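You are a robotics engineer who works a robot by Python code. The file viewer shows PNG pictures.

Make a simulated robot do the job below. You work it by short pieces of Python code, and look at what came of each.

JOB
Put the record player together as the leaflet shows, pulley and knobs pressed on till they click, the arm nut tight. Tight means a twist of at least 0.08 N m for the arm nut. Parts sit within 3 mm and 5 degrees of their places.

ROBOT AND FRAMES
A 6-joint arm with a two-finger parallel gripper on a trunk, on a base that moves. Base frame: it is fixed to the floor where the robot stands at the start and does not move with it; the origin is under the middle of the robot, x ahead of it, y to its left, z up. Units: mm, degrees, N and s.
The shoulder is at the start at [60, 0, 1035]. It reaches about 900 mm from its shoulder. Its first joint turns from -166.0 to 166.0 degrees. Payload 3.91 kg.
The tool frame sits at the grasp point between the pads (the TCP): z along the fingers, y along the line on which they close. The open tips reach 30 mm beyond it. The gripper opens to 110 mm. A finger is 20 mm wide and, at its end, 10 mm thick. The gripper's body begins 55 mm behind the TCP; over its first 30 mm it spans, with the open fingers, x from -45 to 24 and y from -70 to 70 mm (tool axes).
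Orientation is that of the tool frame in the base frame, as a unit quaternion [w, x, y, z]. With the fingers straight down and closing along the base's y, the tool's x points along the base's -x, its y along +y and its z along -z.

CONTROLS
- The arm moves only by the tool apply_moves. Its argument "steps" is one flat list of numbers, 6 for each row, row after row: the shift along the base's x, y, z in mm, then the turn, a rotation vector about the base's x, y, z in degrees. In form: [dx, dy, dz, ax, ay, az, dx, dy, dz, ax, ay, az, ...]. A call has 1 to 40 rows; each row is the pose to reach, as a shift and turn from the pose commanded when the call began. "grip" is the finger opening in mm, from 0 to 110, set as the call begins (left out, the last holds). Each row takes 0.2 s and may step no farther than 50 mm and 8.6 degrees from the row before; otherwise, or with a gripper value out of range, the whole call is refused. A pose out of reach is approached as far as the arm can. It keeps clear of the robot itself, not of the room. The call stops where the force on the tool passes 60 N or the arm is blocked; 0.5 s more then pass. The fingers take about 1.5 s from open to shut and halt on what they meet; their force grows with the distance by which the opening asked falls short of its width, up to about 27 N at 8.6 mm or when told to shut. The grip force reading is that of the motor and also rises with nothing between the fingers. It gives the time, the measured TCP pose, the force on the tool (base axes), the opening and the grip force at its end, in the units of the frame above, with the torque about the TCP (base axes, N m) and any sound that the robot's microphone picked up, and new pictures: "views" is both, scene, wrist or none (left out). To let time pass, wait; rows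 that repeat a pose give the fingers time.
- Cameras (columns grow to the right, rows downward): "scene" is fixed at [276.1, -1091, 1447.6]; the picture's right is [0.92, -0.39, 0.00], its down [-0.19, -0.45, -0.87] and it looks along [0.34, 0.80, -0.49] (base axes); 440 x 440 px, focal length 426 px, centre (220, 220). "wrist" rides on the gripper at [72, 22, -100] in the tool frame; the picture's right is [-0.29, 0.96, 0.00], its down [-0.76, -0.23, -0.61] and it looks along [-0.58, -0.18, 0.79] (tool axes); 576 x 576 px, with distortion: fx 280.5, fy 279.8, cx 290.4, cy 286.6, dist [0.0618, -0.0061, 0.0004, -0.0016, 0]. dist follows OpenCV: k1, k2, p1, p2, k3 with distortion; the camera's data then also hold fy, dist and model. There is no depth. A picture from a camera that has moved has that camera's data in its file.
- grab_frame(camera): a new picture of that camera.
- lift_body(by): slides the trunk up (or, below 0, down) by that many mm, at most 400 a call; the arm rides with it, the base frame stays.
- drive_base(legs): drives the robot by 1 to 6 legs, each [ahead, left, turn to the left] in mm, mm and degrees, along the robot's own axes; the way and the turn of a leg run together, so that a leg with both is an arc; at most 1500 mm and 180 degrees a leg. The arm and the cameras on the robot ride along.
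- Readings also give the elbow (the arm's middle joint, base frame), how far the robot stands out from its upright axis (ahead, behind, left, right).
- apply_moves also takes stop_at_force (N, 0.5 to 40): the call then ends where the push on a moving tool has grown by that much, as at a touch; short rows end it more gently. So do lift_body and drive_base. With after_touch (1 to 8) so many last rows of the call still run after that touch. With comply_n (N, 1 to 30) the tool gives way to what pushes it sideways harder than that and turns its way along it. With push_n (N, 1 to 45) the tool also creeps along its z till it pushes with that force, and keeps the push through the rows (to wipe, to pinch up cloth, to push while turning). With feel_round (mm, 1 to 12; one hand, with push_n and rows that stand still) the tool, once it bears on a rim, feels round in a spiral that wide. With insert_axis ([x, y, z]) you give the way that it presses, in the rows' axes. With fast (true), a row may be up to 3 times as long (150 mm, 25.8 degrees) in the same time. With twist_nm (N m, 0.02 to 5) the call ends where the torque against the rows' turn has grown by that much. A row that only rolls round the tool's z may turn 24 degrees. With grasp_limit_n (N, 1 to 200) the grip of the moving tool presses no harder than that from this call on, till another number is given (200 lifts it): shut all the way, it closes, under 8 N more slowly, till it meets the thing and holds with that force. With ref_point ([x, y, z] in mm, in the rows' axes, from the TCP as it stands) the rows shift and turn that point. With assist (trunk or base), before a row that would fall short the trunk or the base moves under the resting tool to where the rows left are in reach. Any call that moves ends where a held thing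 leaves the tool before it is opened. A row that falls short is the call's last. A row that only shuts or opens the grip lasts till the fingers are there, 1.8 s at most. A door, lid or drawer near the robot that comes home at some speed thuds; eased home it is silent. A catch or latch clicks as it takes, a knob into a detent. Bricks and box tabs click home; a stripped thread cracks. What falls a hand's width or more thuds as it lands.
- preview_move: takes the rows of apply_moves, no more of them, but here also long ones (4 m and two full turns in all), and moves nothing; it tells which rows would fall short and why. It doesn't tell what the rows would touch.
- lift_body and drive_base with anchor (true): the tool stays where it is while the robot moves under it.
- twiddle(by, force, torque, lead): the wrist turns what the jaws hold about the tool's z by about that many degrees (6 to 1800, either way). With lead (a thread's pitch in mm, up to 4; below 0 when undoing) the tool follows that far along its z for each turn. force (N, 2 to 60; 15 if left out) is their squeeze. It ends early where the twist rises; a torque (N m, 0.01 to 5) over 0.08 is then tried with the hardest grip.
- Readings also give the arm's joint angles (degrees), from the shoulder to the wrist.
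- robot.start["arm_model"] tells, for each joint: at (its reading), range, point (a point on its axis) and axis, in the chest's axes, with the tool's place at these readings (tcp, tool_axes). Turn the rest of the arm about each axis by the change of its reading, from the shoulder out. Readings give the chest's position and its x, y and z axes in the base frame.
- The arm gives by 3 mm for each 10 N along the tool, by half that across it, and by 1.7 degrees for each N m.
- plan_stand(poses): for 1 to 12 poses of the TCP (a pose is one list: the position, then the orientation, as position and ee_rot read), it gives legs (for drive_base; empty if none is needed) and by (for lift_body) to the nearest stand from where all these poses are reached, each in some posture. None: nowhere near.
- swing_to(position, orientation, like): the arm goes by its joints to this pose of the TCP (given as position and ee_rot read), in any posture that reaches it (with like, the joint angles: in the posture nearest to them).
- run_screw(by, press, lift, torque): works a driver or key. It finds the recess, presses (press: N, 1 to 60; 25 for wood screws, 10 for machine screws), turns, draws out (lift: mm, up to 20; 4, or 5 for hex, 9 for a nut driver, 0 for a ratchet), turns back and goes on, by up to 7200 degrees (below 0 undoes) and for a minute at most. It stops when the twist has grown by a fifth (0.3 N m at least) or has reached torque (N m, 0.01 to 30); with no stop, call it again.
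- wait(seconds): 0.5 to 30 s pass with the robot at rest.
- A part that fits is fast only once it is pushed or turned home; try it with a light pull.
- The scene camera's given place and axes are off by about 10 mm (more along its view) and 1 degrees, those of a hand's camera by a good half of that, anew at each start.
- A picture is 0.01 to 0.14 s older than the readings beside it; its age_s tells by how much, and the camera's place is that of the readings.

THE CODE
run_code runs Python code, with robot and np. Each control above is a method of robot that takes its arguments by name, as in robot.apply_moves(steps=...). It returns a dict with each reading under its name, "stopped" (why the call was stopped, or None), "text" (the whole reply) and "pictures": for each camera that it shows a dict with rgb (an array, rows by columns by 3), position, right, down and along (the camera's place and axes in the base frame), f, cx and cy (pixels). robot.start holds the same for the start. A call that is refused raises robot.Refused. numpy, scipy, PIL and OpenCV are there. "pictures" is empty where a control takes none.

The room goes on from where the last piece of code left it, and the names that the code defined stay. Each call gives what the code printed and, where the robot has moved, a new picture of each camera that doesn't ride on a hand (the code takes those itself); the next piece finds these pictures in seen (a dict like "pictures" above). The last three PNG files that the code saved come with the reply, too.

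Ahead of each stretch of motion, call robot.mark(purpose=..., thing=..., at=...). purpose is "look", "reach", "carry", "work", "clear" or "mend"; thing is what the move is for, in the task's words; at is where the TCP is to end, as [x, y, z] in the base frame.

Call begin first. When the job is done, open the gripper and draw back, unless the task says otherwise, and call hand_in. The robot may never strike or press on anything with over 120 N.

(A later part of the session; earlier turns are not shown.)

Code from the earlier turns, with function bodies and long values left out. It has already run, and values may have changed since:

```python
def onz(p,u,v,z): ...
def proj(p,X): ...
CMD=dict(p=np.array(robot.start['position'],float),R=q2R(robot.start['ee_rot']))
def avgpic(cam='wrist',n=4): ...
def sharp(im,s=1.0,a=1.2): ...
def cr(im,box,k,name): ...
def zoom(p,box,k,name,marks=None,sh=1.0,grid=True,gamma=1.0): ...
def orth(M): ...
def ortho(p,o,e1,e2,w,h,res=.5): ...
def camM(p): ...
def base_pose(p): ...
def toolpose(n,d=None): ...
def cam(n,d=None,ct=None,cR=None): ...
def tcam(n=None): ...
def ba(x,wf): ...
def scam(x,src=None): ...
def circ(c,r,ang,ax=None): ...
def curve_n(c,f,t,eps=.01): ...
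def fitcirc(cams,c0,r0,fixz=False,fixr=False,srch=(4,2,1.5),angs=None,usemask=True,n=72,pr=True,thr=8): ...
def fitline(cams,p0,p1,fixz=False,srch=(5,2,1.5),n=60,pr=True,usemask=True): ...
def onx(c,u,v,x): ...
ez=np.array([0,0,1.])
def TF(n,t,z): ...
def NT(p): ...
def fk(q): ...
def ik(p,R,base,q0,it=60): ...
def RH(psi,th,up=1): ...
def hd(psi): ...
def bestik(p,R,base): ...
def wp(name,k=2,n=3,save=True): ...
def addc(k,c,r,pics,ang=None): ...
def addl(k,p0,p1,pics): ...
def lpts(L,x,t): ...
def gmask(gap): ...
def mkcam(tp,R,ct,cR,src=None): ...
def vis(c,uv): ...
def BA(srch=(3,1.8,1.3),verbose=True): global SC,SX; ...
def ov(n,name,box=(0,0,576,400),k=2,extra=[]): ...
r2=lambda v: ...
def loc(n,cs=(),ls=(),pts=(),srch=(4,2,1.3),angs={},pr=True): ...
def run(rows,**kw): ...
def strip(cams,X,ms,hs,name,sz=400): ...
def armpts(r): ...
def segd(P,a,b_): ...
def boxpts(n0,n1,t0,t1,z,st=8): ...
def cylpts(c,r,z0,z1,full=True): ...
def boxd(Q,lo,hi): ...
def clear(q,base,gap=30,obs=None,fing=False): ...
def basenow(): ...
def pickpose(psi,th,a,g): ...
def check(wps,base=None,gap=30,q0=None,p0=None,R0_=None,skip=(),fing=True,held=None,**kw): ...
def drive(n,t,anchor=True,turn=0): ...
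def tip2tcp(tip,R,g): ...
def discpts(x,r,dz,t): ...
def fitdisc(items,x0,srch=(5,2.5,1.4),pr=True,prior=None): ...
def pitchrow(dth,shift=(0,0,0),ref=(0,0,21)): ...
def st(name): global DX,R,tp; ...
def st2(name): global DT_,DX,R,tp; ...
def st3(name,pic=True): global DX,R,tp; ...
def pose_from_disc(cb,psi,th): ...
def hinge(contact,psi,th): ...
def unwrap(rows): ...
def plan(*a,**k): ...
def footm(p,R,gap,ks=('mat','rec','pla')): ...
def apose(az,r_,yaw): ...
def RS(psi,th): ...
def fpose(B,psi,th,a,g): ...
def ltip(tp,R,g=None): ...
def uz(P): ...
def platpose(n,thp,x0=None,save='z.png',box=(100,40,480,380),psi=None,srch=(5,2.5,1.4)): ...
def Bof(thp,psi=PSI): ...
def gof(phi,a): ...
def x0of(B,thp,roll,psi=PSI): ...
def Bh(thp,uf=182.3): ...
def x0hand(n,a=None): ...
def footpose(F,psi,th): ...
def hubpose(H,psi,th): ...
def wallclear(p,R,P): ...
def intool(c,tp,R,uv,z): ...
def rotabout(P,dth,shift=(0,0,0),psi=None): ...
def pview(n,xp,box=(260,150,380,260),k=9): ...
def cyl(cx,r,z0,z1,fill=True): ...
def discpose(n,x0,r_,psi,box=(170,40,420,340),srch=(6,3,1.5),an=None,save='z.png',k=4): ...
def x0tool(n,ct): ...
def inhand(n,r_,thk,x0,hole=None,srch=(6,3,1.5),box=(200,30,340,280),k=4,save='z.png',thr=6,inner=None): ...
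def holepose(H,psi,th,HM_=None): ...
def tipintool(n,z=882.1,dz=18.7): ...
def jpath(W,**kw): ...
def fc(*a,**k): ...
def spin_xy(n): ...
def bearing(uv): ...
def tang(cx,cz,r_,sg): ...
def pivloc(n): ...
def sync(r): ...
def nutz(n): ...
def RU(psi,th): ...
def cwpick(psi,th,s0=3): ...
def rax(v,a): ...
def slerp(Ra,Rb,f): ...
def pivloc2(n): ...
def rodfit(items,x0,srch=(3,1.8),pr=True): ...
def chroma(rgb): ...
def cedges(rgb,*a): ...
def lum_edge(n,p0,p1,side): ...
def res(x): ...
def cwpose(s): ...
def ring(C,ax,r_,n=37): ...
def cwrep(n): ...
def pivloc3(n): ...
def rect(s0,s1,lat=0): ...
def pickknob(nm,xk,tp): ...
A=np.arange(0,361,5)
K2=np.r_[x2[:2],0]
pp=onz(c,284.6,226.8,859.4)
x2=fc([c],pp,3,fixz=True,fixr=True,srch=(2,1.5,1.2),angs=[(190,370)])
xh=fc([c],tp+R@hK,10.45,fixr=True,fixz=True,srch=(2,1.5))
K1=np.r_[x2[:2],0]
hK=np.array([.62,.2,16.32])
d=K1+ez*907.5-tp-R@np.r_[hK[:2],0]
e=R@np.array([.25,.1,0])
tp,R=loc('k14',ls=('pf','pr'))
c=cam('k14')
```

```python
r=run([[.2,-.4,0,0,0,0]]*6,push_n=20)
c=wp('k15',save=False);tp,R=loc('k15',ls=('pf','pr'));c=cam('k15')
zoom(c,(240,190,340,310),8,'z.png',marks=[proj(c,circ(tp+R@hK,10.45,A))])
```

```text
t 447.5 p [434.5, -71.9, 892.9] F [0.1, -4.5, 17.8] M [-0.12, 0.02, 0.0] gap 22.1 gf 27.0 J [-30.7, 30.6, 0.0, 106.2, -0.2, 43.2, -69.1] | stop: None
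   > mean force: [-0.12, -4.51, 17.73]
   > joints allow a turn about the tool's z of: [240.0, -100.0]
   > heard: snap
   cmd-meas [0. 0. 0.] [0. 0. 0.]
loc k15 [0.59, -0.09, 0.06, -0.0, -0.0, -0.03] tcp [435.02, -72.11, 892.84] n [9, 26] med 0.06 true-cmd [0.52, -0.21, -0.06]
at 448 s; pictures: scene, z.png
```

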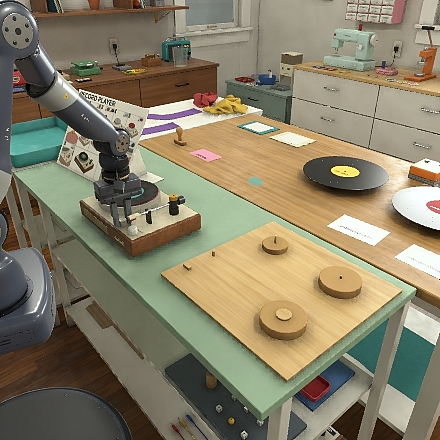

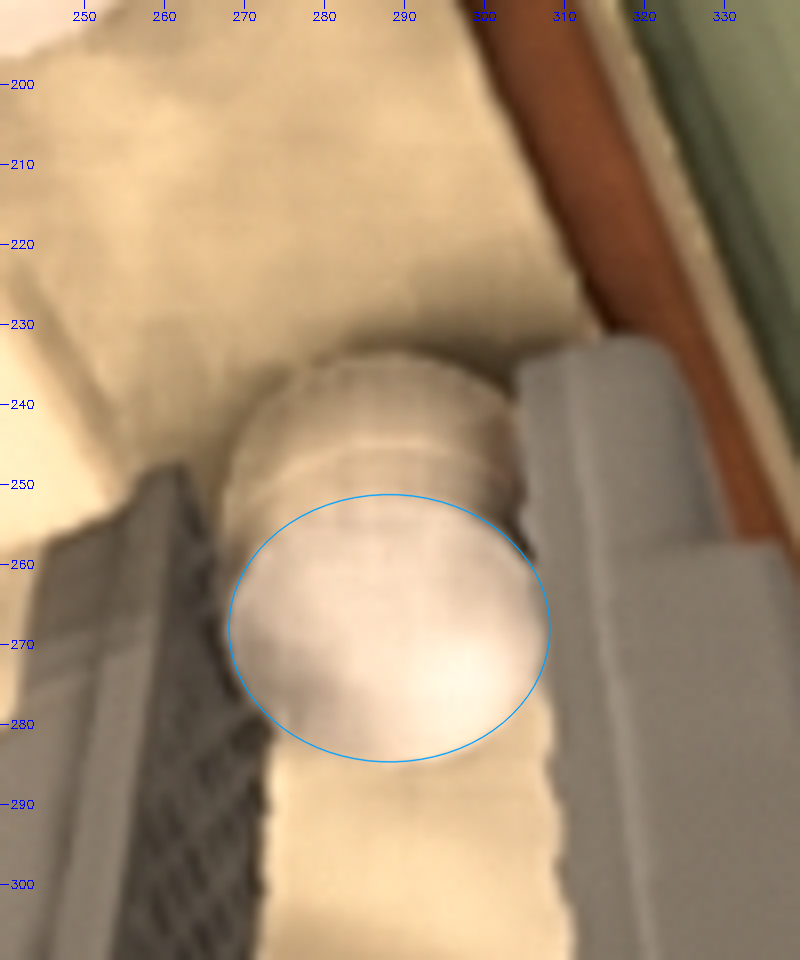

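```python
robot.mark(purpose='clear',thing='knob (TONE)',at=[400,-80,1010])
r=run([[0,0,0,0,0,0]],grip=31)
c=wp('k16',save=False);tp,R=loc('k16',ls=('pf','pr'));c=cam('k16')
xk=fc([c],K1+ez*876.6,10.45,fixr=True,srch=(3,2,1.5));print(R.T@(xk[:3]-tp))
zoom(c,(240,190,340,310),8,'z.png',marks=[proj(c,circ(K1+ez*876.5,10.45,A))])
```

```text
t 449.1 p [434.5, -72.1, 892.5] F [-0.7, 0.1, 0.7] M [0.04, 0.01, 0.02] gap 30.9 gf 0.1 J [-30.6, 30.5, 0.0, 106.4, -0.2, 43.1, -69.2] | stop: None
   > mean force: [-0.3, 0.41, 0.08]
   > joints allow a turn about the tool's z of: [240.0, -100.0]
   cmd-meas [0.  0.2 0.4] [0. 0. 0.]
loc k16 [0.6, -0.11, 0.06, -0.0, -0.0, -0.02] tcp [435.07, -72.33, 892.43] n [9, 26] med 0.05 true-cmd [0.57, -0.43, -0.47]
c [434.98, -72.68, 876.53] dia 20.90 med 0.20 [62]
[ 0.29  0.15 15.9 ]
at 449 s; pictures: scene, z.png
```

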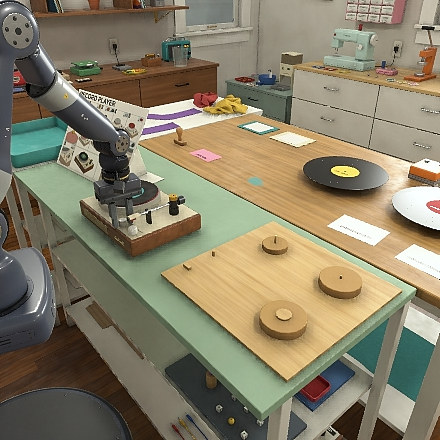

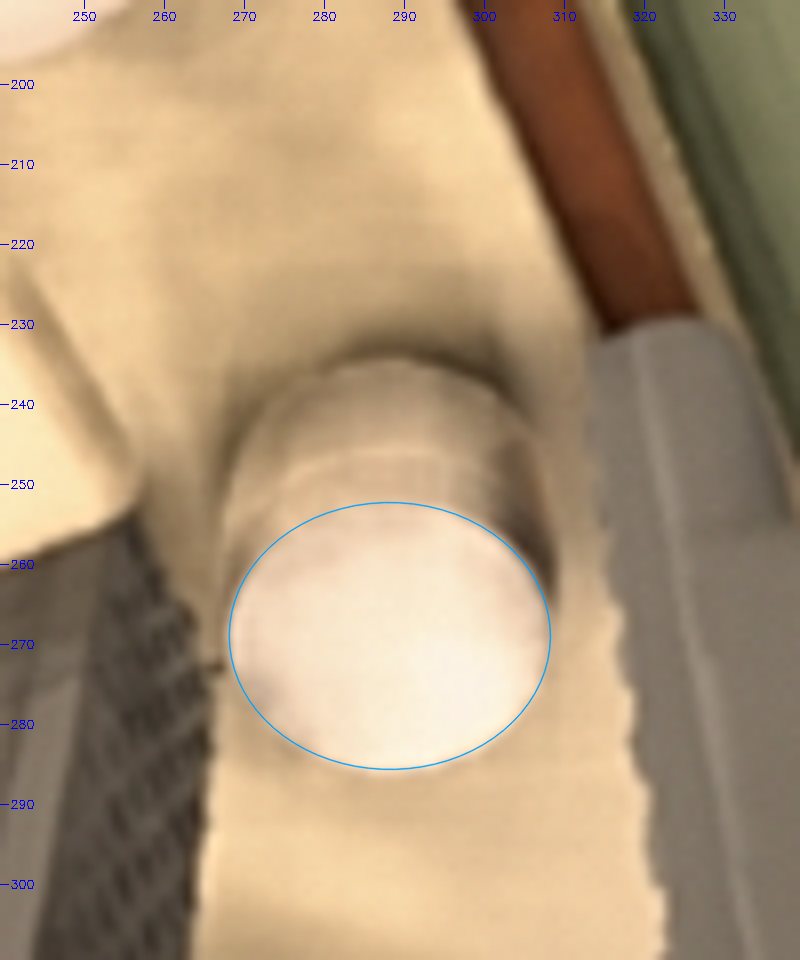

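```python
p=CMD['p'].copy();Rc=CMD['R']
W=[(p+ez*55,Rc),(p+[-8,25,110],Rc),(p+[-25,65,150],Rc)]
check(W,gap=31,skip=('shafts',))
rows=plan(W);print(rows.round(1))
```

```text
6 rows, ik err 0.0, max dq 6 end q [-41.  17.  93.  -0.  70. -59.] {'plinth': (22.9, 'fing', 0), 'rest': (33.1, 'fing', 0), 'platter': (37.0, 'fing', 0), 'tonearm': (12.6, 'fing', 0)}
[[  0.    0.   17.5   0.    0.    0. ]
 [  0.    0.   52.5   0.    0.    0. ]
 [ -4.3  13.3  84.3   0.    0.    0. ]
 [ -9.9  29.4 114.4   0.    0.    0. ]
 [-20.   53.1 138.1   0.    0.    0. ]
 [-25.   65.  150.    0.    0.    0. ]]
at 449 s; pictures: none, as the robot has not moved
```

```python
robot.mark(purpose='clear',thing='record player',at=[float(v) for v in p+[-25,65,150]])
r=run(rows)
c=wp('f1')
zoom(c,(60,60,380,330),4,'z.png',grid=False)
s=avgpic('scene');zoom(s,(50,110,220,270),6,'s.png',grid=False)
```

```text
t 451.3 p [409.2, -5.3, 1038.1] F [-0.5, 0.1, -0.1] M [-0.04, 0.01, 0.0] gap 30.9 gf 0.1 J [-41.0, 17.6, 0.0, 93.5, 0.1, 68.6, -58.5] | stop: None
   > joints allow a turn about the tool's z of: [230.0, -110.0]
   cmd-meas [ 0.3 -1.6  4.8] [-0.34  0.13  0.41]
at 451 s; pictures: scene, f1.png, z.png, s.png
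```

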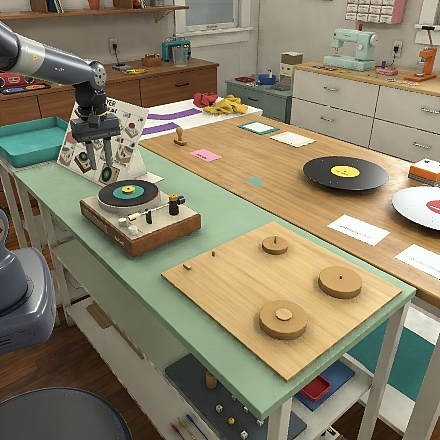

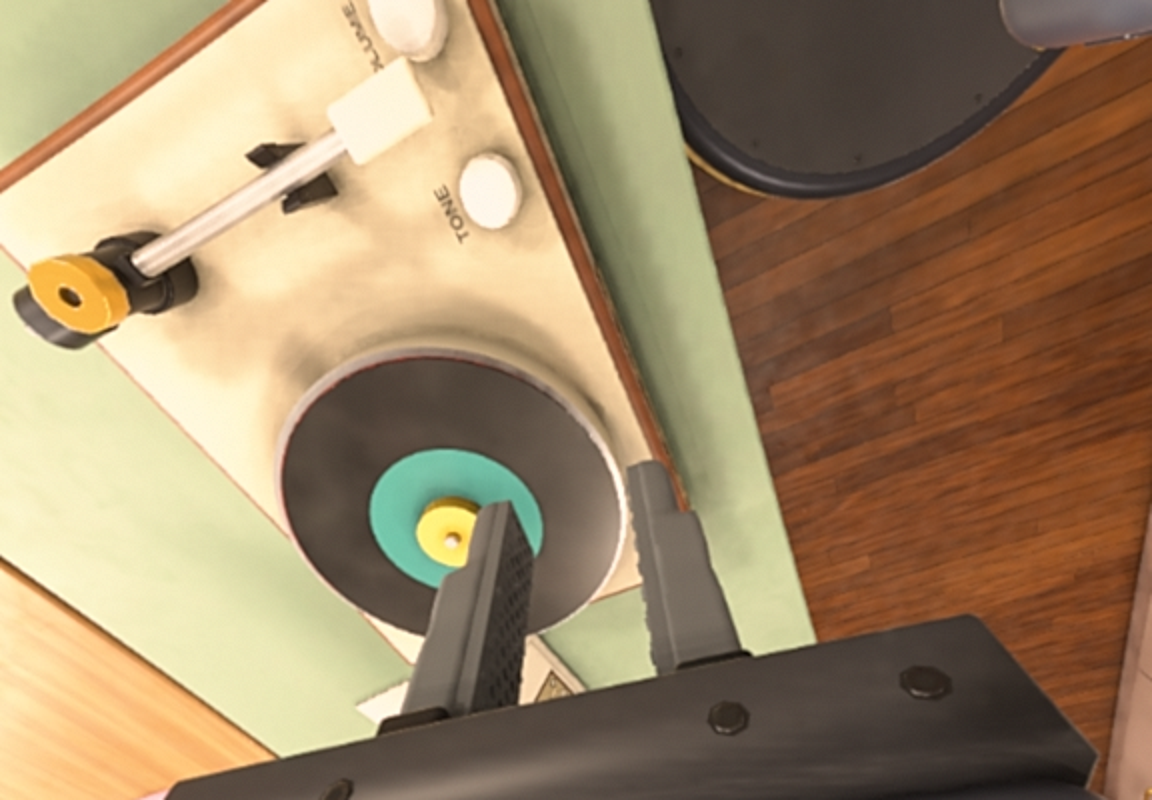

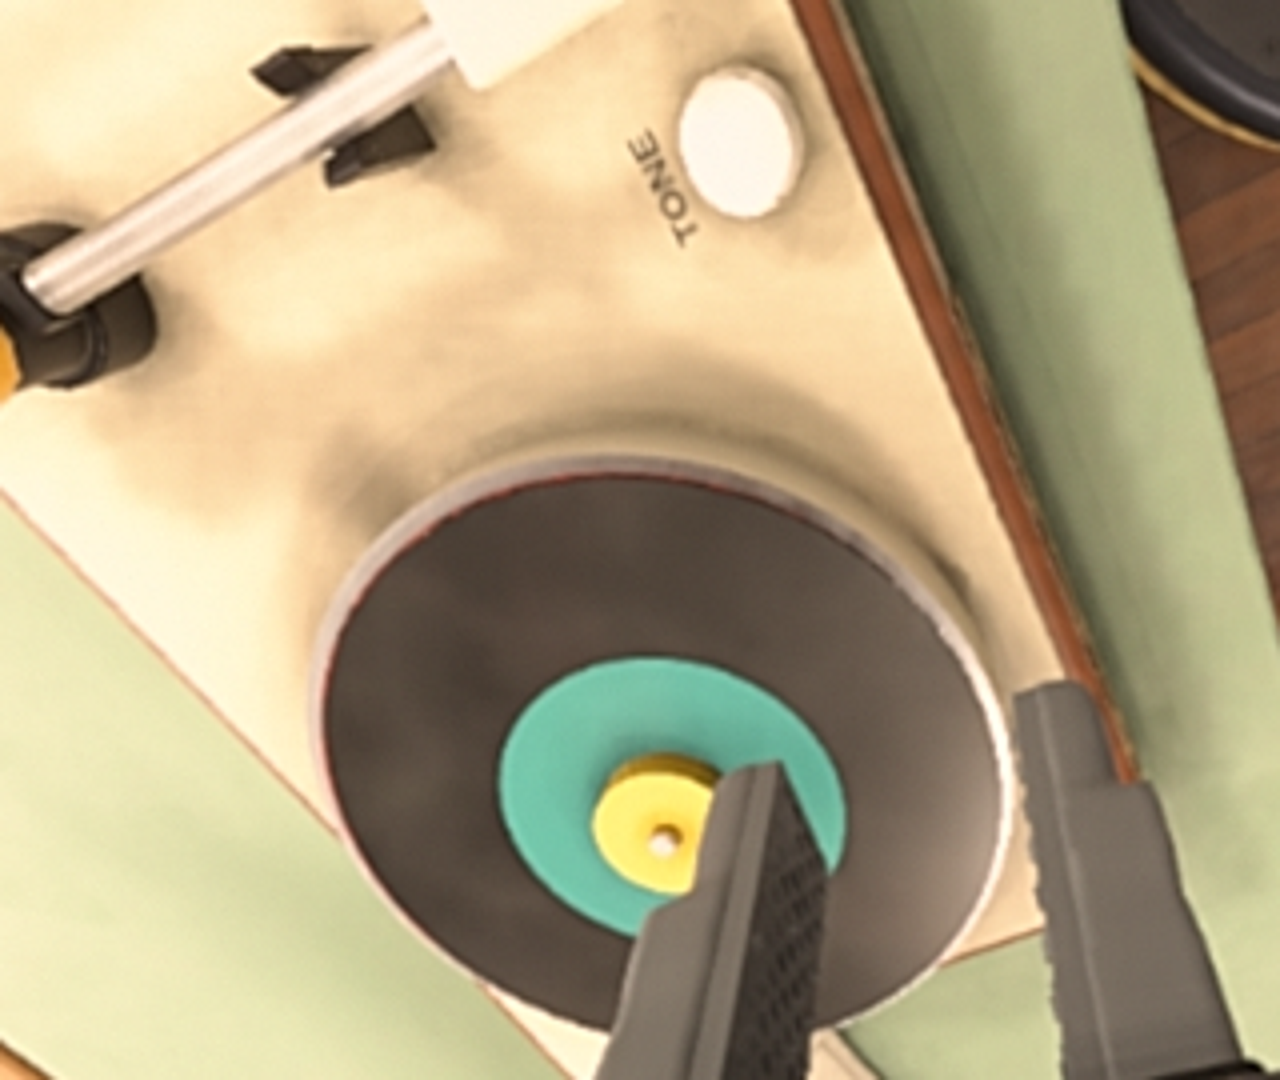

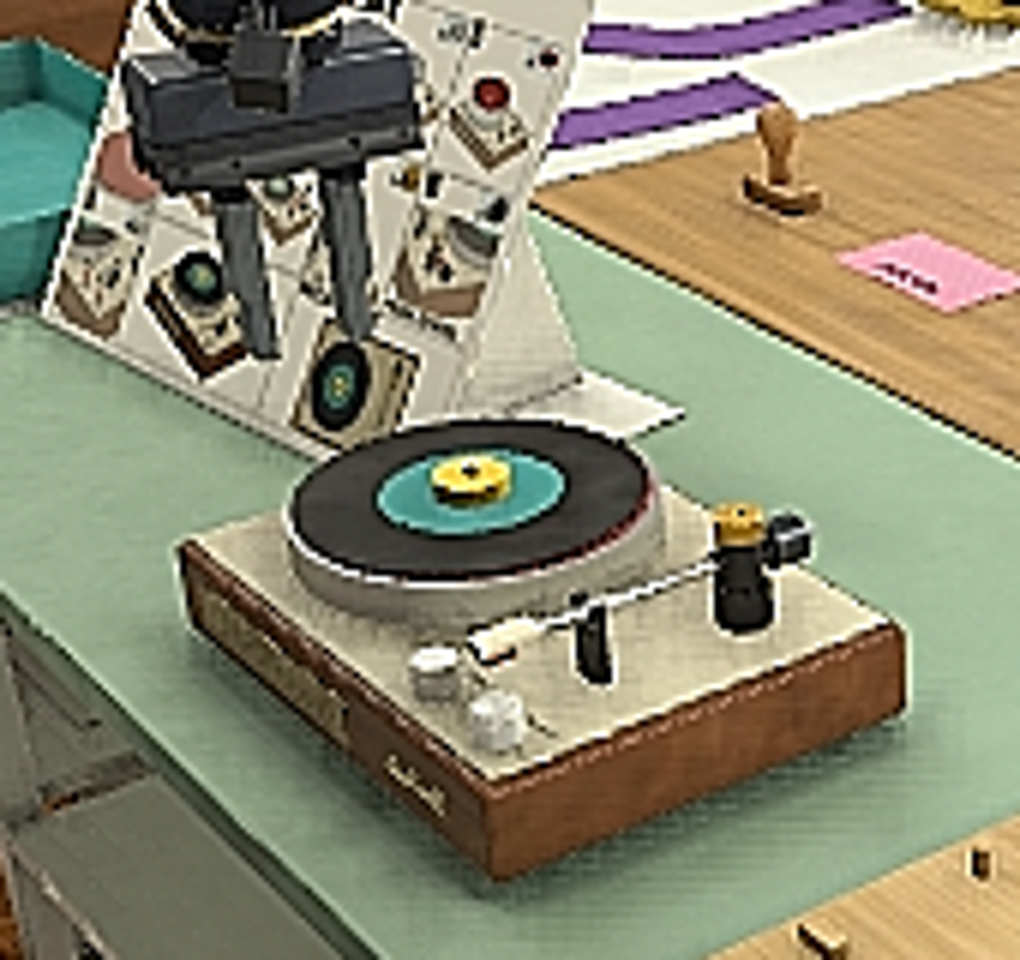

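Request:
hand_in()

```text
Handed in.
```

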